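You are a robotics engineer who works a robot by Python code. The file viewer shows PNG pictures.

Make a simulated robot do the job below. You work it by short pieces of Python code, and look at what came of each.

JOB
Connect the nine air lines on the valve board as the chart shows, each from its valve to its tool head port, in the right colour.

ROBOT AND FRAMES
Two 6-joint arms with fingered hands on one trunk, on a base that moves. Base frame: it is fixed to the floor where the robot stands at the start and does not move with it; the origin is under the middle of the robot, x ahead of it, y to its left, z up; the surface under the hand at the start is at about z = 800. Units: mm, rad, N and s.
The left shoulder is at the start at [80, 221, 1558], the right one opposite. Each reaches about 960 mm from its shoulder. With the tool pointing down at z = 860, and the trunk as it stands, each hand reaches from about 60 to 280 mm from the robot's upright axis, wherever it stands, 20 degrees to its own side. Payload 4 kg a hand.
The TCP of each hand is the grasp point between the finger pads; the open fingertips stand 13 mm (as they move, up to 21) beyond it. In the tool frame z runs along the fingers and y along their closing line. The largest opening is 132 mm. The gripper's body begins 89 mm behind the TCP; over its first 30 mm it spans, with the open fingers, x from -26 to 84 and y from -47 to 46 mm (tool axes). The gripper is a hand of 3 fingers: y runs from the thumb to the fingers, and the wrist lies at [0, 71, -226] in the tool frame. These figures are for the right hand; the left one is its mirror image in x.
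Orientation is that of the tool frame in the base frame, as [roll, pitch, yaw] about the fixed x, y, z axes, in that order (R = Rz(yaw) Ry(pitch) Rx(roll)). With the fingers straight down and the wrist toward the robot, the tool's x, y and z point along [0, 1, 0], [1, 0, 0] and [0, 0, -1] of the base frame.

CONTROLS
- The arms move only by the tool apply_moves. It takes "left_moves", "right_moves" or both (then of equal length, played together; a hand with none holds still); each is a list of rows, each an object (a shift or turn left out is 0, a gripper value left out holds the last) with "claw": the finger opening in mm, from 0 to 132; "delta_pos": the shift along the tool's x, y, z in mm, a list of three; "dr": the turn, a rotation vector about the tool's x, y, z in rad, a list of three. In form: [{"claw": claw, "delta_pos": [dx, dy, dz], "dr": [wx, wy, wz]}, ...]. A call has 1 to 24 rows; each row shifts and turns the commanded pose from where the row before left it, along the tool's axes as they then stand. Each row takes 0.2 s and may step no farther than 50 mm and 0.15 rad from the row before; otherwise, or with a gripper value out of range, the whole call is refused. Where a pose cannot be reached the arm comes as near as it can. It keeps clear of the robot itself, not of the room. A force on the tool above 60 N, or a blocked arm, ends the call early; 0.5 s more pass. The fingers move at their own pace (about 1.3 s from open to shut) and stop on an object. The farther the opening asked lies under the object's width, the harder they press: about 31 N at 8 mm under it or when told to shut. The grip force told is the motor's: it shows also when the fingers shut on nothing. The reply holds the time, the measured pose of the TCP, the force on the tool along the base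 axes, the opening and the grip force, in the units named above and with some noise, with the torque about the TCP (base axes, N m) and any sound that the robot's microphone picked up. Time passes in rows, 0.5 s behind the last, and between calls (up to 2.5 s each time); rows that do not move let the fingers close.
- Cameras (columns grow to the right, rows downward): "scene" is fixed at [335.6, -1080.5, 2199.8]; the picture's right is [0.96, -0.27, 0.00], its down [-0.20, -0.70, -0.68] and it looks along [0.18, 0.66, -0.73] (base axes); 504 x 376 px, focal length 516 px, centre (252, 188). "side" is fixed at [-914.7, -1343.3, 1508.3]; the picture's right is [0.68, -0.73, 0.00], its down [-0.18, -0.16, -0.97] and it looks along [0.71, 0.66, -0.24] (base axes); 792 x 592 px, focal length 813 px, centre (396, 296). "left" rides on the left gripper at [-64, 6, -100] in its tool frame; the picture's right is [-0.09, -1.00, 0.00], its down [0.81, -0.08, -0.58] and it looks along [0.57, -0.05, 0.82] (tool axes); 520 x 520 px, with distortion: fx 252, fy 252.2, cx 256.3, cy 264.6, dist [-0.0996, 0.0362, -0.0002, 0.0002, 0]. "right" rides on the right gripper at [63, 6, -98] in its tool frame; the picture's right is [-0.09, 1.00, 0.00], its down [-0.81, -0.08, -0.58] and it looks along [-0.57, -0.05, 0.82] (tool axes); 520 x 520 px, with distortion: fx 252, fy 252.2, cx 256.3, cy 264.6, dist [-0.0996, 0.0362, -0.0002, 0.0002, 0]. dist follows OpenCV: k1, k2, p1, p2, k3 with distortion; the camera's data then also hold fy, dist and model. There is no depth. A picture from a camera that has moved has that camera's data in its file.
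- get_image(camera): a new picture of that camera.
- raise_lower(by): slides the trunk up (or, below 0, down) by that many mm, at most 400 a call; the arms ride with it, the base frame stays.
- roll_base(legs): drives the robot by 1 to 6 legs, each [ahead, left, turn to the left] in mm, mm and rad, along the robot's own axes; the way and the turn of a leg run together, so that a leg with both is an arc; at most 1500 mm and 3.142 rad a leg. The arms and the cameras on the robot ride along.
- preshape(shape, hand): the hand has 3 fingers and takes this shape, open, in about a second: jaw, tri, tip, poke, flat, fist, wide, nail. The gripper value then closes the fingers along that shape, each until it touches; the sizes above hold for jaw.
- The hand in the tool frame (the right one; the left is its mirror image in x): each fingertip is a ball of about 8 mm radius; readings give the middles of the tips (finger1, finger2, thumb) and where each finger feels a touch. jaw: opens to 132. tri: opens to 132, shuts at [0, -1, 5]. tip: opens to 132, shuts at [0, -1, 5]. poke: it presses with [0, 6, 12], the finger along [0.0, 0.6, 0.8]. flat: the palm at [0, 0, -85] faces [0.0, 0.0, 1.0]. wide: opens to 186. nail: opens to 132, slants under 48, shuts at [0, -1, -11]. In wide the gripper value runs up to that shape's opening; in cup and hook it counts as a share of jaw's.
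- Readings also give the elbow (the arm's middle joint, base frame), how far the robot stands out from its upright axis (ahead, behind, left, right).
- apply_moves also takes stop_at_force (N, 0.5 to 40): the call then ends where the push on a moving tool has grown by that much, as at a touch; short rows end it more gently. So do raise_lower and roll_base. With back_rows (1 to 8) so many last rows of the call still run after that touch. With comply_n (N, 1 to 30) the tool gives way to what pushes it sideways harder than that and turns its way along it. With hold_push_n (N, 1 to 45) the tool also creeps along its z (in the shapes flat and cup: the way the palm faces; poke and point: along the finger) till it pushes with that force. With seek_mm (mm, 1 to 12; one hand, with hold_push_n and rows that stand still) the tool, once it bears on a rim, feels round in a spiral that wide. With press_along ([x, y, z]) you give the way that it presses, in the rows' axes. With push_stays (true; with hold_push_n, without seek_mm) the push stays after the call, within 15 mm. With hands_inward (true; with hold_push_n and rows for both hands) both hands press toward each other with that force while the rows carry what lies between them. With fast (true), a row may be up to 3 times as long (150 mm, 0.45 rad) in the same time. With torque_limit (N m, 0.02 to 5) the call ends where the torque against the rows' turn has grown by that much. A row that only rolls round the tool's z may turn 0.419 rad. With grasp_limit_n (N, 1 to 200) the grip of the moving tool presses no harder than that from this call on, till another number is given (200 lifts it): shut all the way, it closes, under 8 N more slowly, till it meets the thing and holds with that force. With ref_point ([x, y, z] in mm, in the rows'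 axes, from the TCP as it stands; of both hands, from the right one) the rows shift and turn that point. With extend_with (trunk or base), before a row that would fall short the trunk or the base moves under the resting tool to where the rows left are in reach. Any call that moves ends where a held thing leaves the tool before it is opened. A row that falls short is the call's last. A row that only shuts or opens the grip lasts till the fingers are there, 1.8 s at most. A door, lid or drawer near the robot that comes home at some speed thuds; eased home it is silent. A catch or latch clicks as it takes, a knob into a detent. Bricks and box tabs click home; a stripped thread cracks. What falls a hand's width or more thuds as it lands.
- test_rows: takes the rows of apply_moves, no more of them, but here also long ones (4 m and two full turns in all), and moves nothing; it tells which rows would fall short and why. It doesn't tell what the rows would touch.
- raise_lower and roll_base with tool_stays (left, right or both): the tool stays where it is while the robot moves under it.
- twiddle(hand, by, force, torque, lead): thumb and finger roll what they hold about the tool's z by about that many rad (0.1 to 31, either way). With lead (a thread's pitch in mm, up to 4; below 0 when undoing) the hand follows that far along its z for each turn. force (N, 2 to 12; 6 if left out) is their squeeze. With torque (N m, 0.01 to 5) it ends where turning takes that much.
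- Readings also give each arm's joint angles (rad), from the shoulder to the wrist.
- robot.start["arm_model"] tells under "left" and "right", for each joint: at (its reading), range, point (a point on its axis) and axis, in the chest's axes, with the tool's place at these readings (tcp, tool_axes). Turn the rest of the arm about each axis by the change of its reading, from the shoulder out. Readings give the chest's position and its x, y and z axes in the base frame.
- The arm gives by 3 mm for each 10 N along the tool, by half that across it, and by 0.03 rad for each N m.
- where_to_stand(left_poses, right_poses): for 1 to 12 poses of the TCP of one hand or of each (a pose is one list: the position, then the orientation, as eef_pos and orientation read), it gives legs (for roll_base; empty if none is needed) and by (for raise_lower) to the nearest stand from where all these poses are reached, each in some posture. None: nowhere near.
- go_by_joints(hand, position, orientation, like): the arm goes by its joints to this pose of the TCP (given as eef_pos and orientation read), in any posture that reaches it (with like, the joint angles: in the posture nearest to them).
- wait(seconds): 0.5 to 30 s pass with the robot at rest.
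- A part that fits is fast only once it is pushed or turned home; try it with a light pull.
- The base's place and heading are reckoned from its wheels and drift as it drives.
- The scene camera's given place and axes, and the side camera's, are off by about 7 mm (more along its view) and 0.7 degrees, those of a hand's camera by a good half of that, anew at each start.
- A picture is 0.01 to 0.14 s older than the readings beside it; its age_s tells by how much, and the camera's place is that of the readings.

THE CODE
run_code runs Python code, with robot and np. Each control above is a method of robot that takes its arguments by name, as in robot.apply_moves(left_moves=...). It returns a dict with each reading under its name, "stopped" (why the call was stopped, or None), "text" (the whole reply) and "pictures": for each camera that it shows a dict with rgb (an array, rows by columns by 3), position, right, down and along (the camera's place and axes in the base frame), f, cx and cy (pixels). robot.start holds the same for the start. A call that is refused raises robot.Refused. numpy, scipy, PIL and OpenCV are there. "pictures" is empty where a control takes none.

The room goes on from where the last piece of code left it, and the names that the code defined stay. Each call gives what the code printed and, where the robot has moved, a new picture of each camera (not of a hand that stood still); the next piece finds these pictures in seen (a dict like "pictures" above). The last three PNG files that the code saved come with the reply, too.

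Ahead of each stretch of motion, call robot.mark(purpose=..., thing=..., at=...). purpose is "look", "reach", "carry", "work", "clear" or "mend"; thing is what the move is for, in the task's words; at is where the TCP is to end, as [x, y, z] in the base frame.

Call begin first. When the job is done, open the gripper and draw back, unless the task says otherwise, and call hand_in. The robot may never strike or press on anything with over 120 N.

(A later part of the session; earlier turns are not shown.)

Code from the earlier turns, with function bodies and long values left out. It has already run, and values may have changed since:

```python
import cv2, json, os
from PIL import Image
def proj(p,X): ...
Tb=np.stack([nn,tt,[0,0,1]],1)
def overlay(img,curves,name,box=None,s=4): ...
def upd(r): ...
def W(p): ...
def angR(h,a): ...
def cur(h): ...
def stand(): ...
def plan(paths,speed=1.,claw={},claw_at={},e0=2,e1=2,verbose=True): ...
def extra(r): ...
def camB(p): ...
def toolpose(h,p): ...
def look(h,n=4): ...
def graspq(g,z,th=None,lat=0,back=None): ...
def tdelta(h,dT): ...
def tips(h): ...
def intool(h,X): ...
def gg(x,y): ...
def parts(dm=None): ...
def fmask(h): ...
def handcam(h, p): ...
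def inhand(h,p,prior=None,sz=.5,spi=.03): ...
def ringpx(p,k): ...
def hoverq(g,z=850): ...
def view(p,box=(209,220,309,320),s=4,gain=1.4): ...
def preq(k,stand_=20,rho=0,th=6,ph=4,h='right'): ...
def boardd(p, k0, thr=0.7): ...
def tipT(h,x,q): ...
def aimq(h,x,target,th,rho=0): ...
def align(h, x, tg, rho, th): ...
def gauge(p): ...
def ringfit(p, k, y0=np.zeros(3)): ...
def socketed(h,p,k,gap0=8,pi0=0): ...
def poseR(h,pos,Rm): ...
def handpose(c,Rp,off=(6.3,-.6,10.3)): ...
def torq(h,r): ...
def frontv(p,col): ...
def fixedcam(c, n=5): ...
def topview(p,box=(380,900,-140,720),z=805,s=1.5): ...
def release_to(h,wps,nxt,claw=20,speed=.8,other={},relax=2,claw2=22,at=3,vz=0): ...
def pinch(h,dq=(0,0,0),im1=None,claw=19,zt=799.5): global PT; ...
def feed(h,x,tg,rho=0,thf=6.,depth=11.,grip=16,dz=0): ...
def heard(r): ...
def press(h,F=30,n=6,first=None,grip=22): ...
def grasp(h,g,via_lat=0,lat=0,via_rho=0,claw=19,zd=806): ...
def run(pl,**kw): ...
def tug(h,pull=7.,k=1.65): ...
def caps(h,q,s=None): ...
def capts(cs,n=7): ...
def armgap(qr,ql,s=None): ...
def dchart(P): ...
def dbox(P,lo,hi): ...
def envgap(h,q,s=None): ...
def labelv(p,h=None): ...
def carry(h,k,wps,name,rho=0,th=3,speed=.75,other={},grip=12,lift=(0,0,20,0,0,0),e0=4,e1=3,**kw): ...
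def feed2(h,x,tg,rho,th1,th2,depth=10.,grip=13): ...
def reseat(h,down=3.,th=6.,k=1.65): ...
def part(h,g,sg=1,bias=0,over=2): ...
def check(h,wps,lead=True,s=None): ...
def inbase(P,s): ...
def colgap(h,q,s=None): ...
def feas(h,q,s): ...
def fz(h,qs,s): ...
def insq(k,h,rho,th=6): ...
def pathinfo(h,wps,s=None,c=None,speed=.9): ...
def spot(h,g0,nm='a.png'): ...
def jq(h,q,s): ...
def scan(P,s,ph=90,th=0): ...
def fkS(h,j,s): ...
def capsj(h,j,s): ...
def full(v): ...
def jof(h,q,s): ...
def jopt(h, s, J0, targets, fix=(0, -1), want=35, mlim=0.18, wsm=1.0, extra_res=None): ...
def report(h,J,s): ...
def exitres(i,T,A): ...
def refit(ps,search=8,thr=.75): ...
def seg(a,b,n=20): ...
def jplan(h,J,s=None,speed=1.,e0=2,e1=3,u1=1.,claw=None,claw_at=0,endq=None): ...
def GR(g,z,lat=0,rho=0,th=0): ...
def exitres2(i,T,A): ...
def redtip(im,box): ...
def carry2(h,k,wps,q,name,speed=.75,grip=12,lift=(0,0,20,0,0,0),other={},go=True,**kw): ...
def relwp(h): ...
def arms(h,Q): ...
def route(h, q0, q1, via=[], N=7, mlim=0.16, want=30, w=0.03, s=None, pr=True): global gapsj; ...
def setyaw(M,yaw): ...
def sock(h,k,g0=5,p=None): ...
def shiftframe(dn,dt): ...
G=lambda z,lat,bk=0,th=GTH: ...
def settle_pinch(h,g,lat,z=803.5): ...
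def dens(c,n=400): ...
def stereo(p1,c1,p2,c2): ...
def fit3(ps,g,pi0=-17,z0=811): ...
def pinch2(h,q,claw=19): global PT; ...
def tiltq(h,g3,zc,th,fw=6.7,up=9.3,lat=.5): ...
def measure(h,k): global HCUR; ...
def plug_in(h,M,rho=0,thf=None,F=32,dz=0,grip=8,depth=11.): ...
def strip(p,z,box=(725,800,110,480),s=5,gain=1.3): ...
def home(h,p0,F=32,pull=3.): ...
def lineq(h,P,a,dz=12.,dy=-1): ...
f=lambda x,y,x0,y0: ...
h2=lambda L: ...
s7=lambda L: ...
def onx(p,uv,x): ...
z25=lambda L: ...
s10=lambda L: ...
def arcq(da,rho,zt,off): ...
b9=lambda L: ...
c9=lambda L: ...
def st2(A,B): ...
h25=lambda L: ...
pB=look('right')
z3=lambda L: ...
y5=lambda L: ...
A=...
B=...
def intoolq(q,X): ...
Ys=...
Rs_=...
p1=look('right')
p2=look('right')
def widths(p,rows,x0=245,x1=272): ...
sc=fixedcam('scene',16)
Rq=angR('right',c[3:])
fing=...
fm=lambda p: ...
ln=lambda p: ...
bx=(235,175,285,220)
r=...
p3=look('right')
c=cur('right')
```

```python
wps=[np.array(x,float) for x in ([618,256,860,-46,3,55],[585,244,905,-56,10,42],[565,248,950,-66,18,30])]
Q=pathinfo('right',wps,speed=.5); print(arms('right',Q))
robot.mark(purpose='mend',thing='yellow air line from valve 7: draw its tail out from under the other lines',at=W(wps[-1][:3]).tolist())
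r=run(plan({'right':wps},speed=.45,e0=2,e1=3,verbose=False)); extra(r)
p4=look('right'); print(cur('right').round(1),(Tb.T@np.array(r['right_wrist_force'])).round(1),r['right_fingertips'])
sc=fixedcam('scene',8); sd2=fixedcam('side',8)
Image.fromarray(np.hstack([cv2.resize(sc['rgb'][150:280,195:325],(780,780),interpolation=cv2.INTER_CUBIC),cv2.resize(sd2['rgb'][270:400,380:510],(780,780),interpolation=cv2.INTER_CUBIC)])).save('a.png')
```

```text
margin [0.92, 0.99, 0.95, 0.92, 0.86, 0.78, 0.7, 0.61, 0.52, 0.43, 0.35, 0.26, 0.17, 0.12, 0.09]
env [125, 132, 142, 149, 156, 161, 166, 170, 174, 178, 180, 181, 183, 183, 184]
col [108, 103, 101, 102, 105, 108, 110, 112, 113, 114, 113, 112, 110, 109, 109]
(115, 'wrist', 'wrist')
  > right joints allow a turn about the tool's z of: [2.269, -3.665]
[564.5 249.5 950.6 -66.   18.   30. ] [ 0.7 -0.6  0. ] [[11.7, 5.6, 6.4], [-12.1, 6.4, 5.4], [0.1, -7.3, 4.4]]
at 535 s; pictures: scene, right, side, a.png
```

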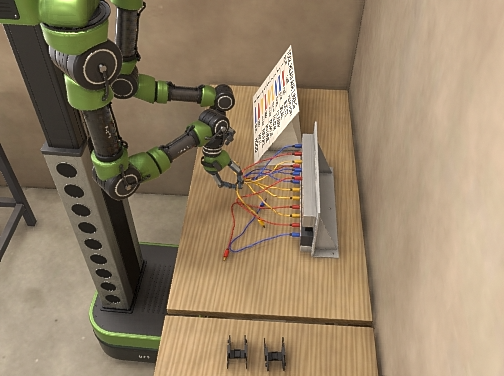

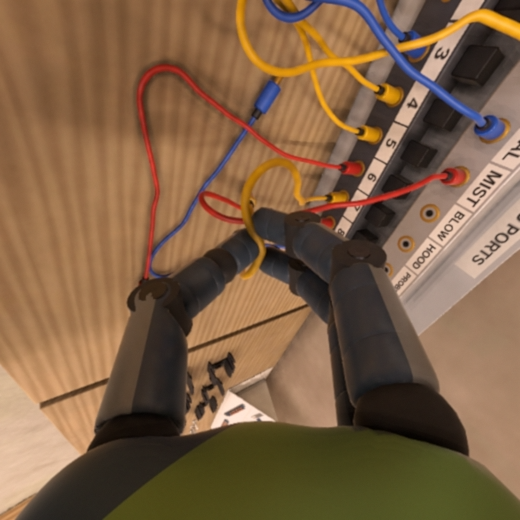

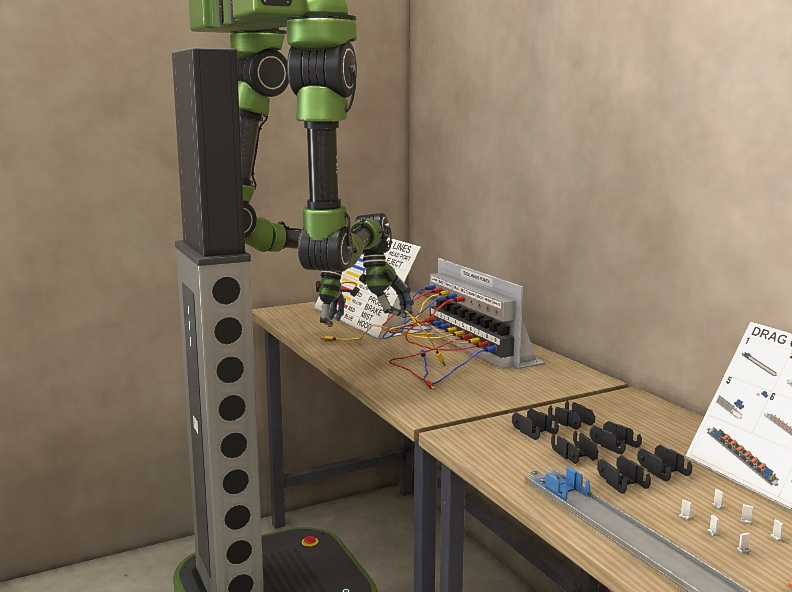

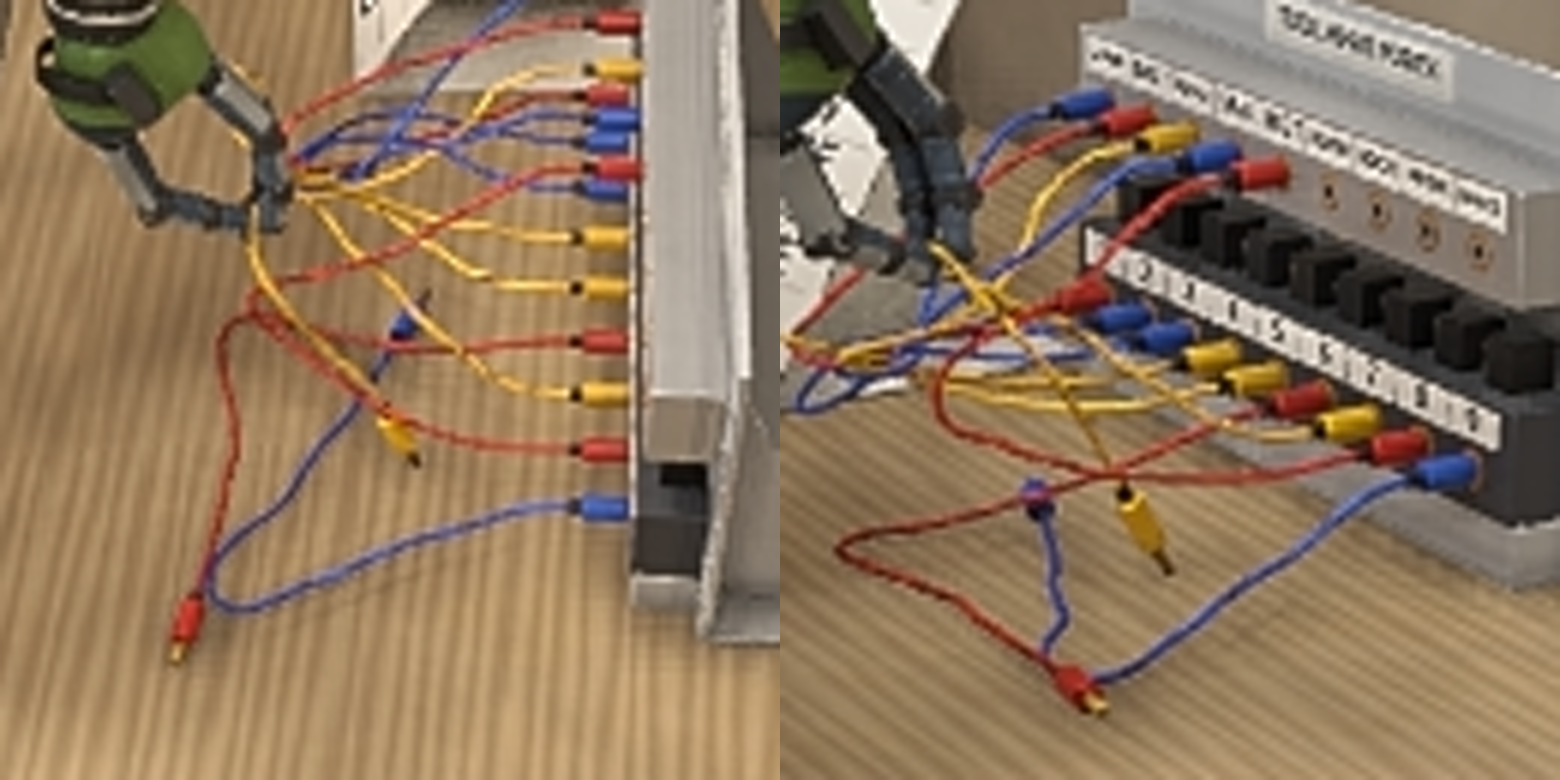

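```python
f1=lambda L:[(195+x/6-.42,150+y/6-.42) for x,y in L]; f2=lambda L:[(380+(x-780)/6-.42,270+y/6-.42) for x,y in L]
T_=stereo(sc,f1([(253,235),(255,260),(275,300),(310,340),(350,380),(385,418),(398,438),(417,462)]),sd2,f2([(935,250),(970,280),(1010,320),(1050,370),(1090,430),(1122,490),(1140,520),(1168,570)])); print(T_)
R_=stereo(sc,f1([(540,450),(470,443),(410,425),(350,385),(290,340),(258,315)]),sd2,f2([(1360,455),(1280,472),(1200,478),(1120,472),(1040,458),(970,440),(945,415),(942,385)])); print(R_)
R2_=stereo(sc,f1([(258,295),(280,280),(340,268),(410,240),(480,195),(540,172)]),sd2,f2([(942,385),(955,355),(1000,320),(1060,295),(1110,255),(1160,205),(1220,178)])); print(R2_)
c=cur('right'); Rq=angR('right',c[3:]); print(intoolq(c,T_).round(0))
```

```text
[[569.5 229.5 950.6   0.2]
 [571.8 215.5 946.    0.3]
 [583.8 201.2 930.3   0.2]
 [603.4 196.4 904.3   0.1]
 [626.  197.3 871.1   0.1]
 [646.  199.4 837.4   0.3]
 [653.9 196.8 823.4   0.2]
 [665.2 196.4 803.5   0.6]]
[[733.5 171.7 851.3   0.2]
 [694.6 174.7 850.    0.2]
 [660.7 183.9 851.2   0.2]
 [625.7 206.6 855.5   0.4]
 [589.8 231.5 862.2   0.2]
 [571.5 234.5 878.6   0.3]]
[[573.4 213.9 919.1   0. ]
 [584.4 228.6 915.9   0.1]
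 [617.3 233.3 923.5   0.2]
 [654.6 254.7 926.6   0. ]
 [692.1 293.2 925.6   0.1]
 [724.6 289.6 950.6   0.2]]
[[-20.  -3.   5.]
 [-32.  -8.  11.]
 [-44. -12.  32.]
 [-47. -11.  65.]
 [-42.  -9. 105.]
 [-36. -10. 143.]
 [-37. -11. 160.]
 [-35. -13. 182.]]
at 535 s; pictures: none, as the robot has not moved
```

```python
s=stand(); tl=intoolq(c,T_)
for q in ([560,250,975,-66,35,30],[560,250,975,-66,50,30],[570,250,985,-66,50,40],[570,250,985,-80,50,40],[560,250,975,-90,50,30],[560,250,975,-100,50,20],[560,250,975,-110,45,30],[560,260,960,-120,45,10],[570,260,900,-115,40,10]):
    q=np.array(q,float); print(q,feas('right',q,s),armgap(cur('left'),q),(q[:3]+angR('right',q[3:])@tl[-2]).round(0))
```

```text
[560. 250. 975. -66.  35.  30.] (np.float64(-0.07), 194, 103) (-85, 'fore', 'wrist') [651. 157. 874.]
[560. 250. 975. -66.  50.  30.] (np.float64(-0.14), 193, 99) (-90, 'fore', 'wrist') [644. 128. 905.]
[570. 250. 985. -66.  50.  40.] (np.float64(-0.04), 188, 97) (-78, 'fore', 'wrist') [665. 133. 921.]
[570. 250. 985. -80.  50.  40.] (np.float64(-0.09), 182, 105) (-86, 'fore', 'wrist') [634. 113. 921.]
[560. 250. 975. -90.  50.  30.] (np.float64(-0.17), 167, 128) (-92, 'wrist', 'wrist') [587. 104. 905.]
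[ 560.  250.  975. -100.   50.   20.] (np.float64(-0.22), 133, 155) (-55, 'wrist', 'fore') [549. 104. 901.]
[ 560.  250.  975. -110.   45.   30.] (np.float64(-0.13), 151, 152) (-56, 'wrist', 'fore') [544. 108. 894.]
[ 560.  260.  960. -120.   45.   10.] (np.float64(-0.12), 110, 164) (-29, 'wrist', 'fore') [494. 138. 873.]
[ 570.  260.  900. -115.   40.   10.] (np.float64(0.11), 88, 166) (-58, 'wrist', 'fore') [520. 139. 801.]
at 535 s; pictures: none, as the robot has not moved
```

```python
L0=cur('left')
for P in ([570,245,975],):
  for ph in (-66,-85,-105,-125,-145):
    for th in (0,18,32):
      o=[]
      for rho in (35,50,65):
        q=np.array(P+[ph,th,rho],float); f=feas('right',q,s)
        o.append((rho,float(f[0]),int(f[2]),armgap(L0,q)[0] if f[0]>-.5 else None,(q[:3]+angR('right',q[3:])@tl[-2]).round(0).astype(int).tolist()))
      print(ph,th,o)
```

```text
-66 0 [(35, 0.2, 108, -65, [660, 245, 838]), (50, 0.56, 128, -76, [690, 258, 864]), (65, 0.62, 155, -52, [713, 268, 897])]
-66 18 [(35, 0.12, 112, -73, [669, 197, 853]), (50, 0.42, 135, -60, [696, 209, 876]), (65, 0.7, 153, -29, [716, 218, 905])]
-66 32 [(35, 0.03, 106, -82, [669, 162, 874]), (50, 0.27, 122, -53, [691, 172, 892]), (65, 0.52, 143, -17, [709, 180, 916])]
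-85 0 [(35, 0.21, 110, -65, [655, 215, 838]), (50, 0.51, 134, -65, [688, 218, 864]), (65, 0.67, 155, -29, [712, 220, 897])]
-85 18 [(35, 0.06, 107, -71, [648, 167, 853]), (50, 0.3, 119, -74, [677, 170, 876]), (65, 0.51, 138, -20, [699, 172, 905])]
-85 32 [(35, -0.04, 105, -80, [637, 135, 874]), (50, 0.15, 103, -71, [661, 137, 892]), (65, 0.33, 110, -26, [680, 138, 916])]
-105 0 [(35, 0.23, 109, -65, [640, 188, 838]), (50, 0.43, 124, -81, [671, 180, 864]), (65, 0.6, 141, -23, [695, 173, 897])]
-105 18 [(35, 0.05, 108, -63, [617, 145, 853]), (50, 0.21, 105, -88, [645, 138, 876]), (65, 0.35, 107, -43, [666, 132, 905])]
-105 32 [(35, -0.05, 118, -68, [595, 118, 874]), (50, 0.09, 104, -84, [619, 112, 892]), (65, 0.21, 96, -68, [637, 107, 916])]
-125 0 [(35, 0.26, 108, -56, [616, 168, 838]), (50, 0.36, 110, -89, [643, 149, 864]), (65, 0.43, 111, -53, [663, 135, 897])]
-125 18 [(35, 0.07, 117, -51, [580, 135, 853]), (50, 0.16, 106, -91, [604, 118, 876]), (65, 0.24, 98, -77, [622, 106, 905])]
-125 32 [(35, -0.02, 141, -47, [550, 117, 874]), (50, 0.07, 126, -62, [570, 103, 892]), (65, 0.15, 116, -73, [586, 93, 916])]
-145 0 [(35, 0.29, 108, -42, [587, 157, 838]), (50, 0.31, 104, -84, [606, 130, 864]), (65, 0.32, 98, -74, [620, 109, 897])]
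-145 18 [(35, 0.12, 131, -33, [542, 138, 853]), (50, 0.15, 123, -53, [558, 115, 876]), (65, 0.19, 120, -68, [571, 96, 905])]
-145 32 [(35, 0.04, 159, -32, [508, 132, 874]), (50, 0.09, 156, -42, [522, 112, 892]), (65, 0.15, 153, -49, [533, 97, 916])]
at 535 s; pictures: none, as the robot has not moved
```

```python
wps=[np.array(x,float) for x in ([566,248,972,-72,20,48],[566,244,976,-100,20,58],[562,250,955,-125,18,46])]
Q=pathinfo('right',wps,speed=.6); print([armgap(q,L0)[0] for q in Q]); print(np.array([(q[:3]+angR('right',q[3:])@tl[-2]) for q in Q]).round(0))
```

```text
margin [0.11, 0.15, 0.21, 0.27, 0.32, 0.35, 0.35, 0.35, 0.34, 0.32, 0.3, 0.27, 0.24, 0.22, 0.21, 0.2, 0.2, 0.2]
env [186, 190, 191, 192, 193, 194, 195, 195, 196, 196, 196, 196, 195, 193, 186, 180, 176, 175]
col [109, 112, 117, 122, 126, 128, 127, 124, 120, 116, 111, 106, 102, 101, 101, 103, 105, 107]
[116, 121, 128, 128, 124, 117, 109, 100, 90, 80, 71, 62, 56, 49, 42, 39, 39, 40]
[[657. 198. 827.]
 [664. 199. 836.]
 [672. 198. 848.]
 [678. 197. 861.]
 [683. 193. 871.]
 [684. 186. 878.]
 [683. 177. 883.]
 [680. 168. 886.]
 [676. 158. 890.]
 [670. 149. 892.]
 [663. 140. 893.]
 [653. 133. 893.]
 [642. 127. 888.]
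 [629. 124. 881.]
 [616. 123. 871.]
 [603. 124. 860.]
 [594. 126. 853.]
 [590. 128. 849.]]
at 535 s; pictures: none, as the robot has not moved
```

```python
wps=[np.array(x,float) for x in ([566,248,972,-72,20,48],[564,243,977,-100,20,58],[556,244,960,-126,16,44])]
Q=pathinfo('right',wps,speed=.6); print(min(armgap(q,L0)[0] for q in Q))
robot.mark(purpose='mend',thing='yellow air line from valve 7: bring its plug to the free table',at=W(wps[-1][:3]).tolist())
r=run(plan({'right':wps},speed=.6,e0=2,e1=3,verbose=False)); extra(r)
p4=look('right'); print(cur('right').round(1),(Tb.T@np.array(r['right_wrist_force'])).round(1),r['right_fingertips'])
sc=fixedcam('scene',8); sd2=fixedcam('side',8)
Image.fromarray(np.hstack([cv2.resize(sc['rgb'][150:280,195:325],(780,780),interpolation=cv2.INTER_CUBIC),cv2.resize(sd2['rgb'][270:400,380:510],(780,780),interpolation=cv2.INTER_CUBIC)])).save('a.png')
```

```text
margin [0.11, 0.16, 0.22, 0.27, 0.32, 0.35, 0.35, 0.35, 0.33, 0.31, 0.29, 0.26, 0.23, 0.21, 0.2, 0.19, 0.18, 0.18]
env [186, 190, 191, 192, 193, 194, 195, 196, 197, 197, 198, 198, 198, 198, 194, 190, 188, 188]
col [109, 112, 117, 122, 126, 128, 127, 125, 121, 116, 111, 106, 103, 102, 102, 103, 105, 106]
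52
  > right joints allow a turn about the tool's z of: [1.222, -0.175]
[ 556.   243.2  961.5 -126.3   15.6   44.1] [-0.4 -1.2 -0.9] [[11.7, 5.6, 6.4], [-12.1, 6.4, 5.4], [0.0, -6.1, 5.1]]
at 540 s; pictures: scene, right, side, a.png
```

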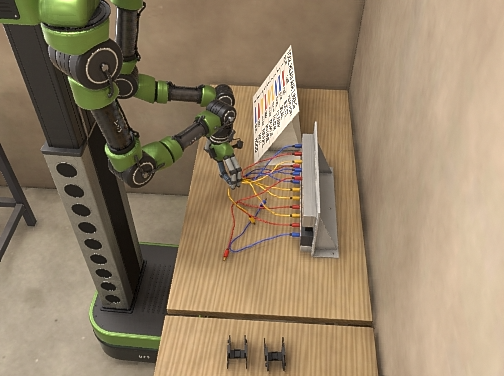

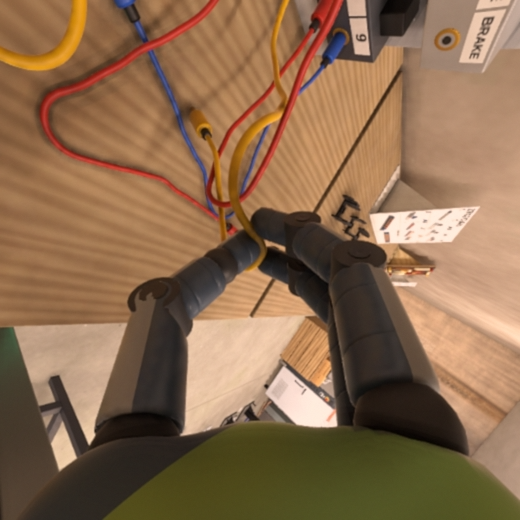

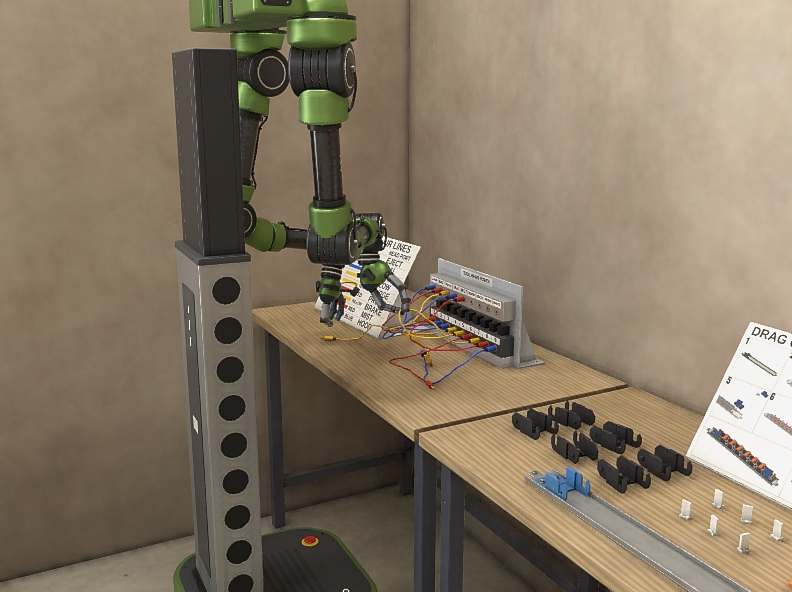

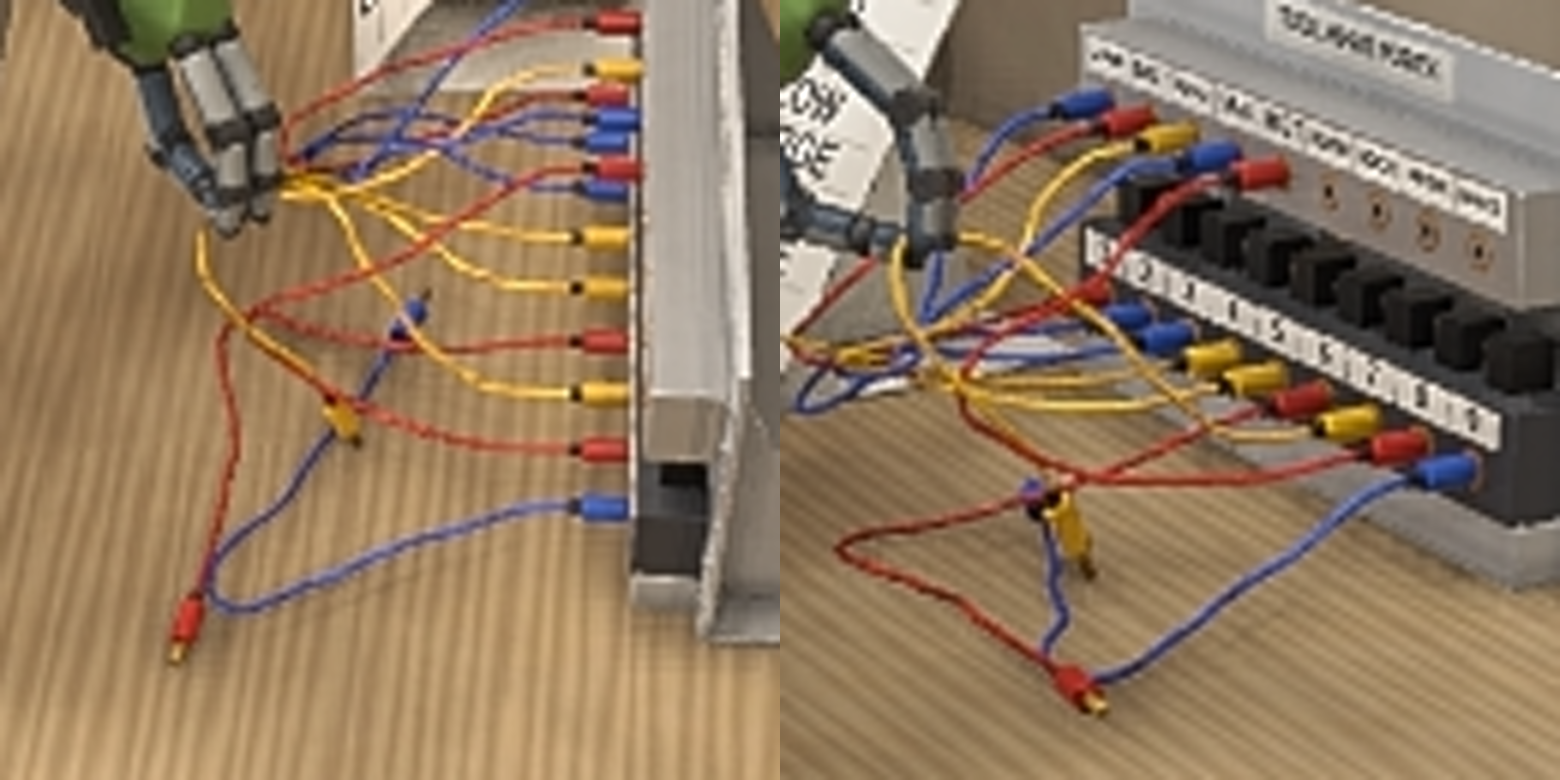

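```python
p4=look('right',8)
Image.fromarray(cv2.resize(np.clip(p4['rgb'][80:290,160:340]*1.3,0,255).astype(np.uint8),(900,1050),interpolation=cv2.INTER_CUBIC)).save('a.png')
sc=fixedcam('scene',20); sd2=fixedcam('side',20)
Image.fromarray(np.hstack([cv2.resize(sc['rgb'][175:235,220:280],(840,840),interpolation=cv2.INTER_LANCZOS4),cv2.resize(sd2['rgb'][305:375,390:460],(840,840),interpolation=cv2.INTER_LANCZOS4)])).save('b.png')
T_=stereo(sc,f1([(202,235),(203,270),(225,305),(260,340),(300,372),(330,403),(342,420),(357,443)]),sd2,f2([(900,245),(897,280),(915,330),(950,375),(1000,420),(1035,465),(1055,497),(1072,530),(1092,578)])); print(T_)
R_=stereo(sc,f1([(540,450),(470,443),(410,428),(350,403),(300,370),(265,335)]),sd2,f2([(1360,455),(1280,474),(1200,482),(1120,482),(1060,468),(1010,445),(972,415),(962,385)])); print(R_)
R2_=stereo(sc,f1([(252,315),(270,303),(340,280),(410,245),(480,197),(540,172)]),sd2,f2([(962,385),(975,355),(1010,325),(1060,297),(1110,255),(1160,205),(1220,178)])); print(R2_)
```

```text
[[542.1 225.1 952.9   0.2]
 [543.  217.4 933.    0.1]
 [555.2 212.  911.4   0.4]
 [575.  205.9 890.7   0.2]
 [597.3 206.  865.2   0.3]
 [614.5 206.7 838.5   0.1]
 [621.4 206.1 825.1   0.4]
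 [630.3 206.2 804.9   0.1]]
[[733.4 173.2 849.8   0.3]
 [694.5 176.4 848.2   0.4]
 [660.6 184.5 848.2   0.4]
 [626.4 196.  852.5   0.3]
 [597.3 207.7 864.8   0.1]
 [576.9 217.7 881.1   0.4]]
[[571.8 196.  922.6   0.1]
 [578.5 231.5 893.    0. ]
 [618.  220.1 928.6   0.1]
 [655.  243.1 935.1   0.1]
 [692.1 286.3 931.2   0. ]
 [724.5 290.3 950.1   0.1]]
at 540 s; pictures: a.png, b.png
```

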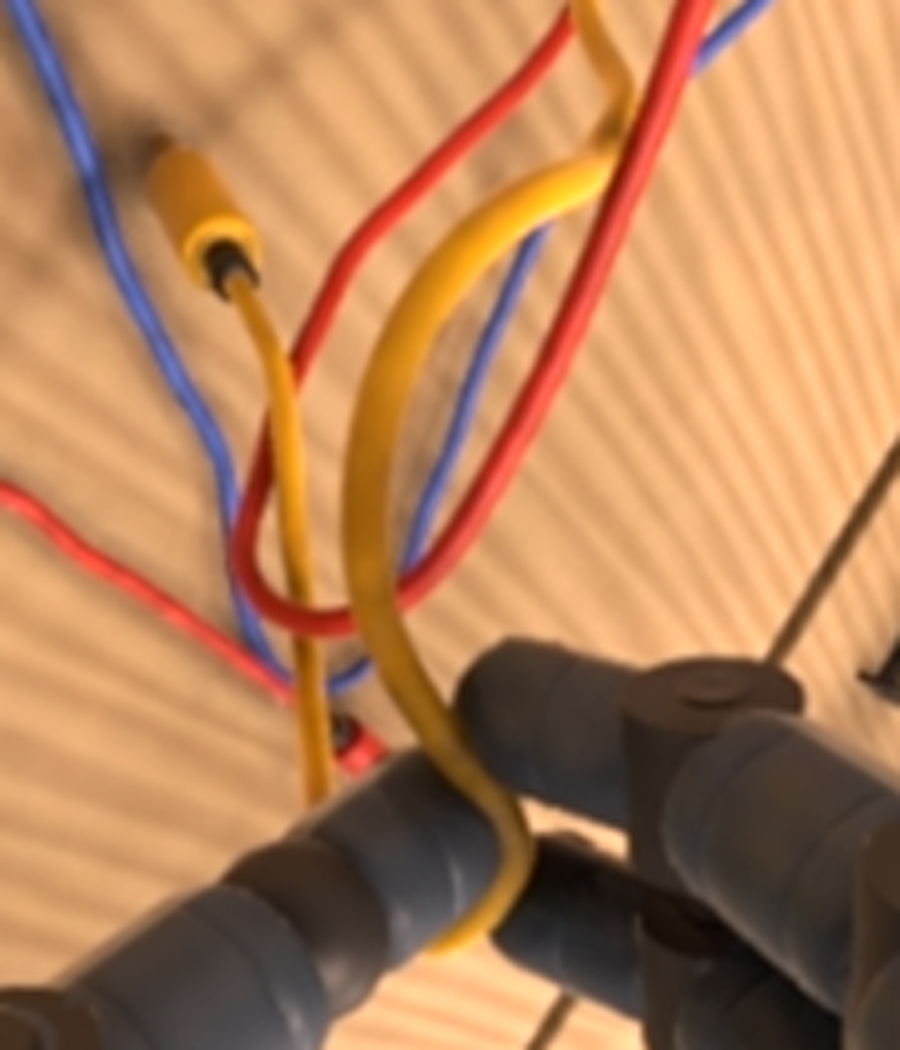

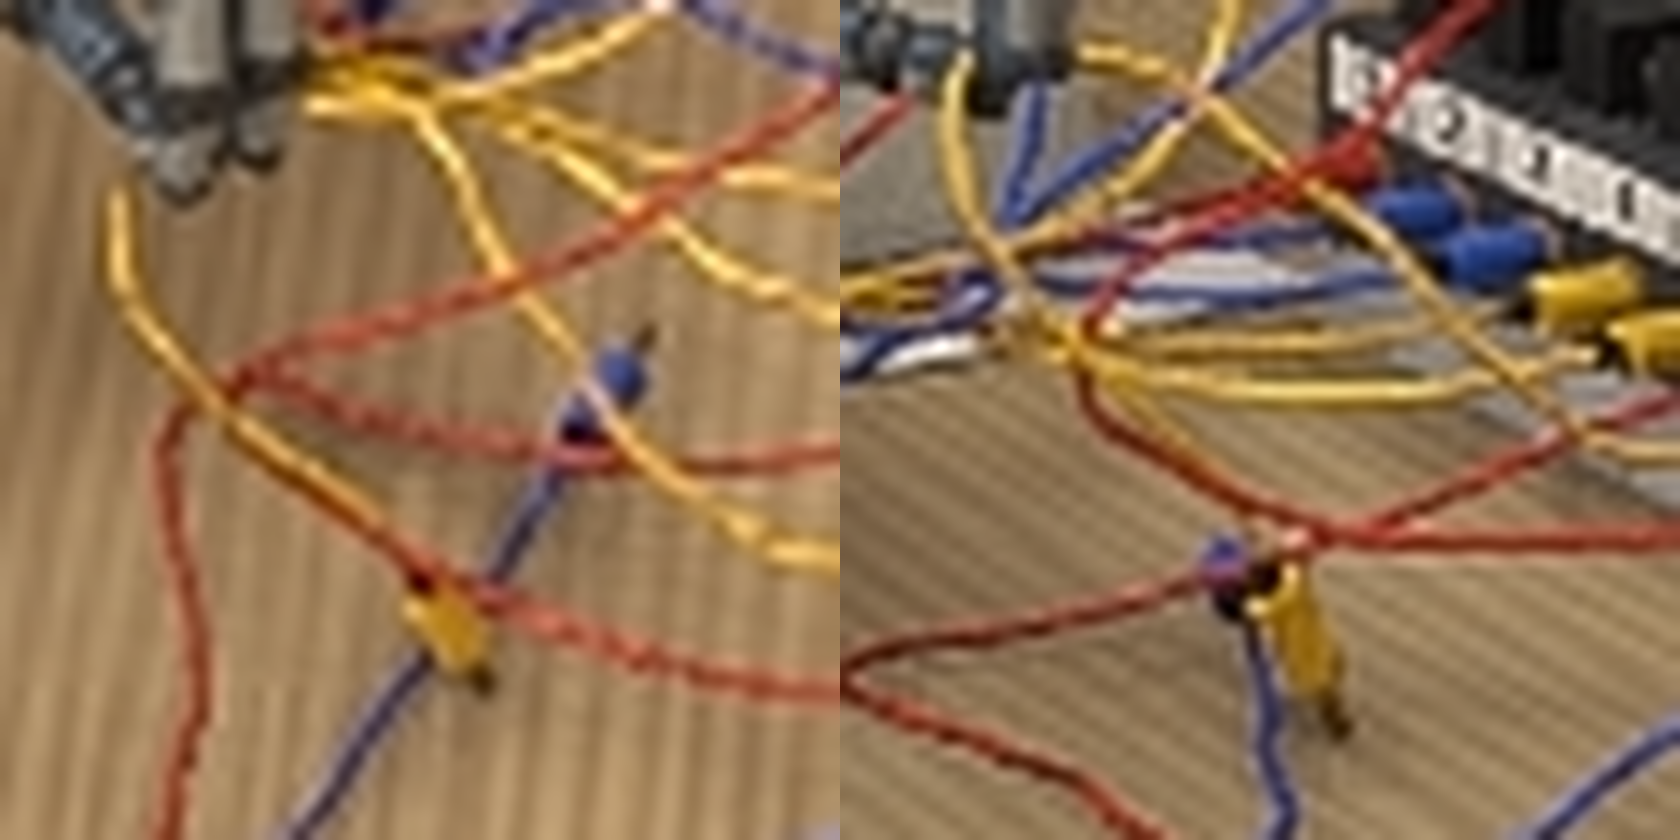

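```python
wps=[np.array(x,float) for x in ([528,250,915,-110,10,38],[514,256,862,-98,5,30])]
Q=pathinfo('right',wps,speed=.5); print(min(armgap(q,L0)[0] for q in Q))
robot.mark(purpose='mend',thing='yellow air line from valve 7: draw its tail out of the red loop',at=W(wps[-1][:3]).tolist())
r=run(plan({'right':wps},speed=.5,e0=2,e1=3,verbose=False)); extra(r)
p4=look('right'); print(cur('right').round(1),(Tb.T@np.array(r['right_wrist_force'])).round(1),r['right_fingertips'])
sc=fixedcam('scene',8); sd2=fixedcam('side',8)
Image.fromarray(np.hstack([cv2.resize(sc['rgb'][150:280,195:325],(780,780),interpolation=cv2.INTER_CUBIC),cv2.resize(sd2['rgb'][270:400,370:500],(780,780),interpolation=cv2.INTER_CUBIC)])).save('a.png')
```

```text
margin [0.19, 0.21, 0.23, 0.26, 0.29, 0.32, 0.34, 0.37, 0.4, 0.42, 0.43, 0.44]
env [191, 195, 200, 205, 210, 214, 218, 220, 223, 224, 224, 224]
col [105, 104, 104, 105, 107, 109, 111, 112, 113, 113, 113, 113]
61
  > right joints allow a turn about the tool's z of: [1.571, -4.363]
[514.2 253.5 861.3 -97.6   5.5  29.8] [ 0.9 -0.7  0. ] [[11.7, 5.6, 6.4], [-12.1, 6.4, 5.4], [0.0, -6.1, 5.1]]
at 543 s; pictures: scene, right, side, a.png
```

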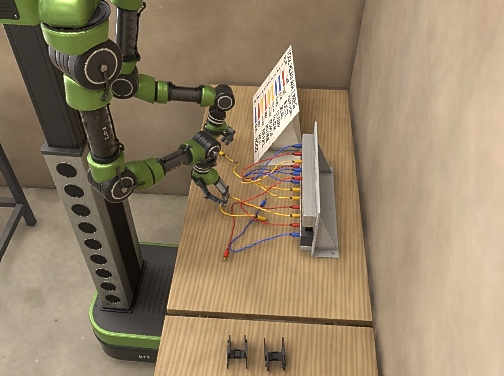

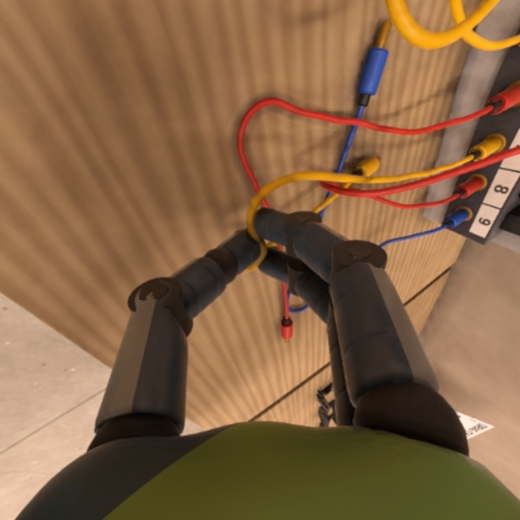

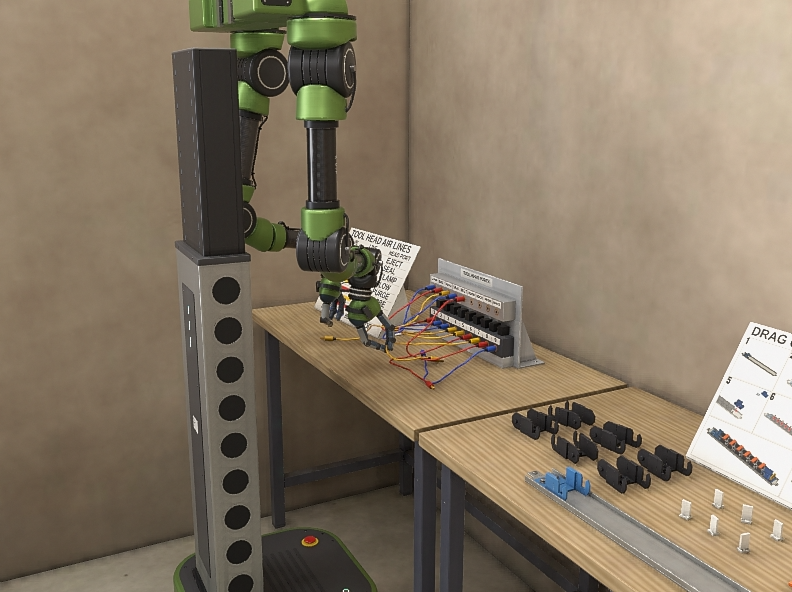

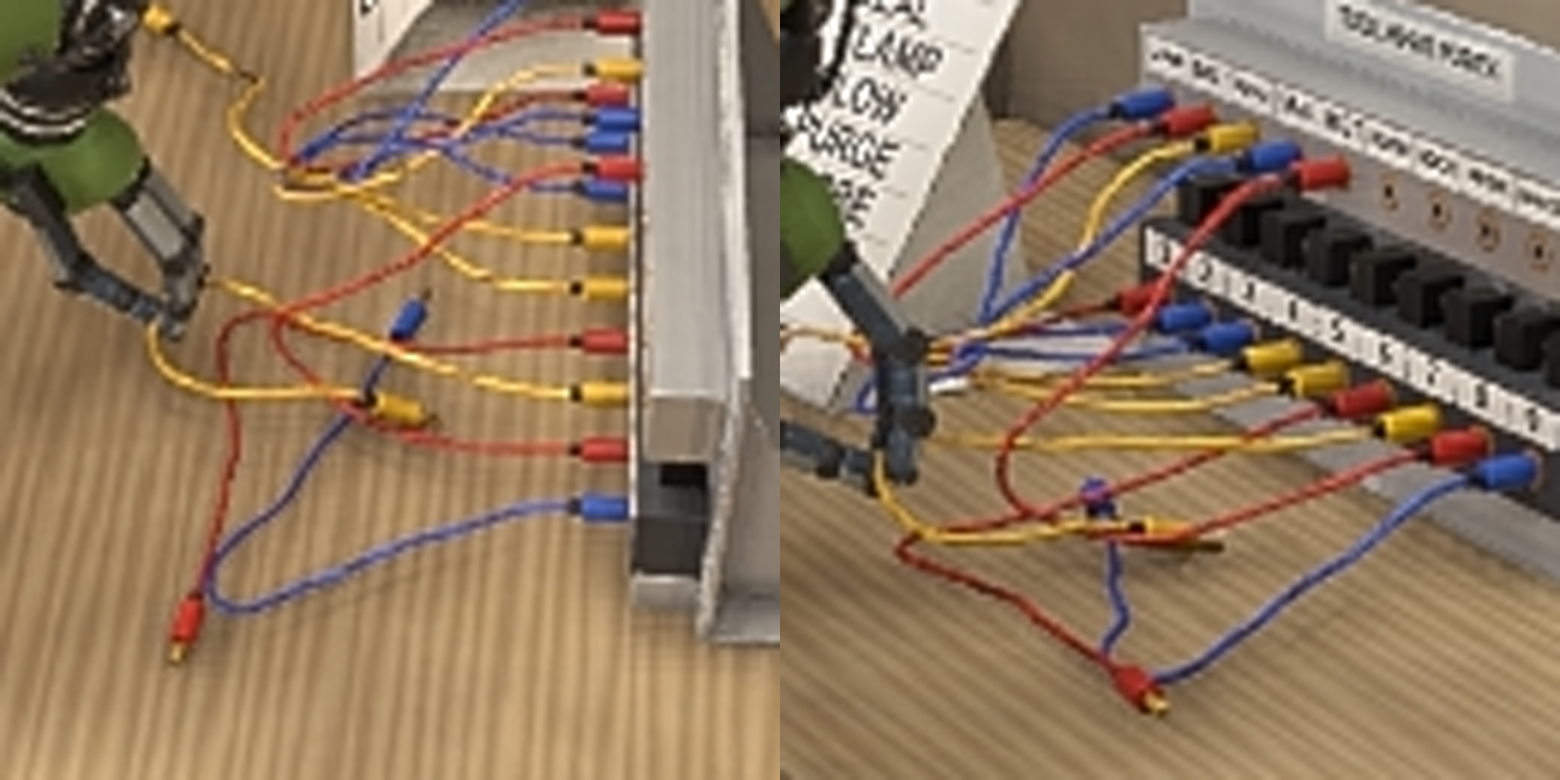

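```python
wps=[np.array(x,float) for x in ([506,252,868,-132,3,22],[497,243,874,-172,0,12])]
Q=pathinfo('right',wps,speed=.6); print([armgap(q,L0)[0] for q in Q])
```

```text
margin [0.43, 0.43, 0.43, 0.43, 0.44, 0.45, 0.46, 0.48, 0.5, 0.52, 0.54, 0.57, 0.6, 0.64, 0.67, 0.71, 0.74, 0.75]
env [223, 220, 216, 212, 209, 207, 206, 205, 206, 207, 209, 213, 213, 209, 207, 205, 204, 204]
col [112, 111, 110, 110, 109, 109, 108, 108, 108, 108, 108, 108, 108, 108, 108, 108, 108, 109]
[102, 100, 97, 96, 96, 98, 100, 104, 109, 114, 121, 128, 131, 132, 134, 136, 136, 136]
at 543 s; pictures: none, as the robot has not moved
```

```python
r=run(plan({'right':wps},speed=.65,e0=2,e1=3,verbose=False)); extra(r)
p4=look('right'); print(cur('right').round(1),(Tb.T@np.array(r['right_wrist_force'])).round(1),r['right_fingertips'])
sc=fixedcam('scene',8); sd2=fixedcam('side',8)
Image.fromarray(np.hstack([cv2.resize(sc['rgb'][150:280,185:315],(780,780),interpolation=cv2.INTER_CUBIC),cv2.resize(sd2['rgb'][280:410,360:490],(780,780),interpolation=cv2.INTER_CUBIC)])).save('a.png')
```

```text
> right joints allow a turn about the tool's z of: [0.698, -1.222]
[ 497.2  244.1  874.6 -172.    -0.1   11.8] [1.2 0.1 0.7] [[11.7, 5.6, 6.4], [-12.1, 6.4, 5.4], [0.0, -6.1, 5.1]]
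at 546 s; pictures: scene, right, side, a.png
```

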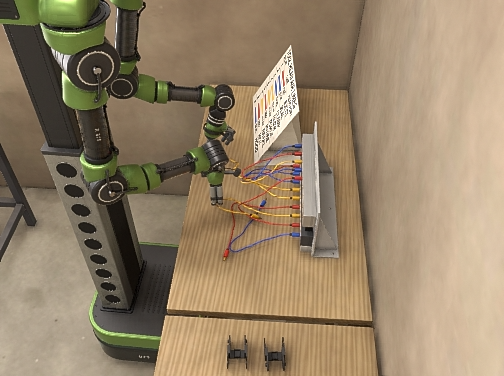

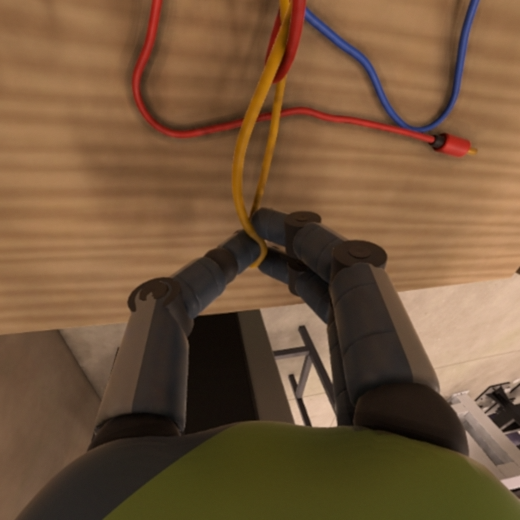

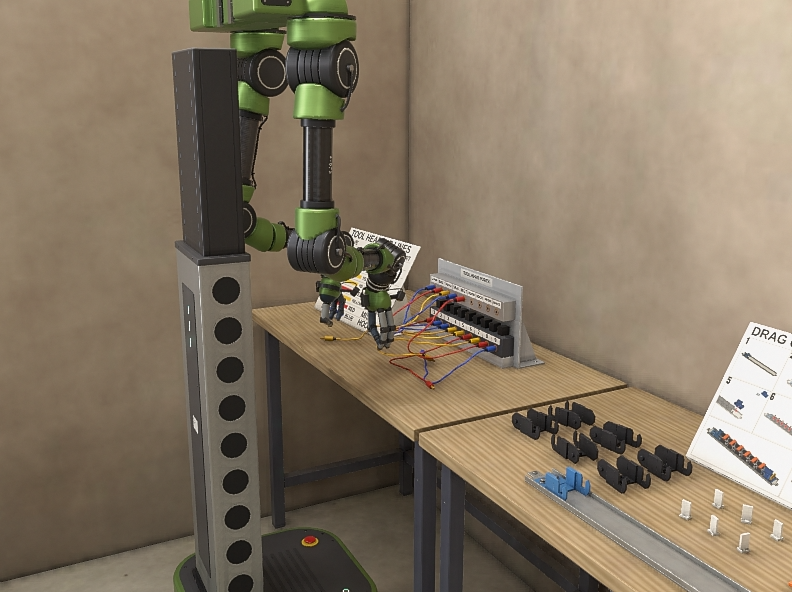

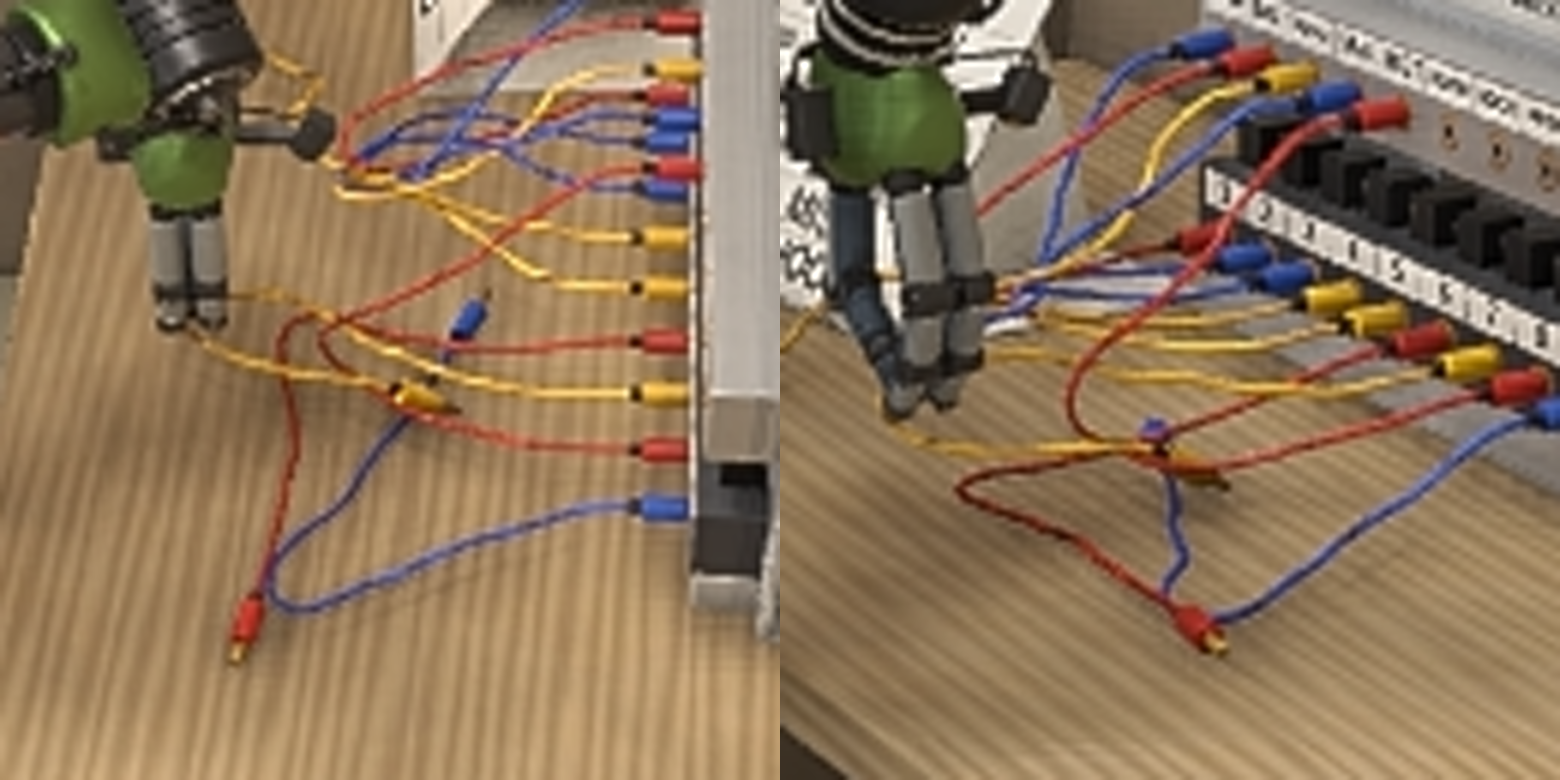

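```python
robot.mark(purpose='clear',thing='yellow air line',at=W([497,240,915]).tolist())
r=upd(robot.apply_moves(right_moves=[{'delta_pos':tdelta('right',[3,0,-6])},{'claw':24}])); extra(r)
wps=[np.array(x,float) for x in ([500,243,905,-168,0,12],[515,222,928,-110,4,20],[545,205,922,-50,4,26],[562,205,905,-12,2,28])]
Q=pathinfo('right',wps,speed=.95); print(min(armgap(q,L0)[0] for q in Q))
robot.mark(purpose='reach',thing='yellow air line from valve 7: its tail near the plug',at=W([572,230,835]).tolist())
r=run(plan({'right':wps},speed=.95,e0=2,e1=2,verbose=False)); extra(r)
r=upd(robot.preshape(shape='nail',hand='right')); extra(r)
r=upd(robot.apply_moves(right_moves=[{'claw':18}]))
pB=look('right'); print(cur('right').round(1))
sc=fixedcam('scene',8); sd2=fixedcam('side',8)
Image.fromarray(np.hstack([cv2.resize(np.clip(pB['rgb'][0:390,60:450]*1.2,0,255).astype(np.uint8),(780,780),interpolation=cv2.INTER_CUBIC),cv2.resize(sd2['rgb'][280:410,360:490],(780,780),interpolation=cv2.INTER_CUBIC)])).save('a.png')
```

```text
> right joints allow a turn about the tool's z of: [0.698, -1.396]
margin [0.72, 0.63, 0.53, 0.45, 0.38, 0.31, 0.25, 0.21, 0.17, 0.14, 0.12, 0.11, 0.11, 0.11, 0.12, 0.14, 0.17, 0.19, 0.23, 0.26, 0.3, 0.33, 0.36, 0.37]
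env [201, 205, 209, 213, 218, 225, 222, 218, 215, 212, 210, 207, 205, 203, 201, 199, 198, 198, 197, 197, 197, 196, 196, 196]
col [108, 108, 108, 107, 107, 107, 107, 108, 108, 108, 109, 109, 109, 109, 109, 108, 107, 105, 104, 102, 101, 100, 101, 101]
132
  > right joints allow a turn about the tool's z of: [4.189, -1.571]
[558.9 202.2 905.6 -12.5   1.8  28.2]
at 556 s; pictures: scene, right, side, a.png
```

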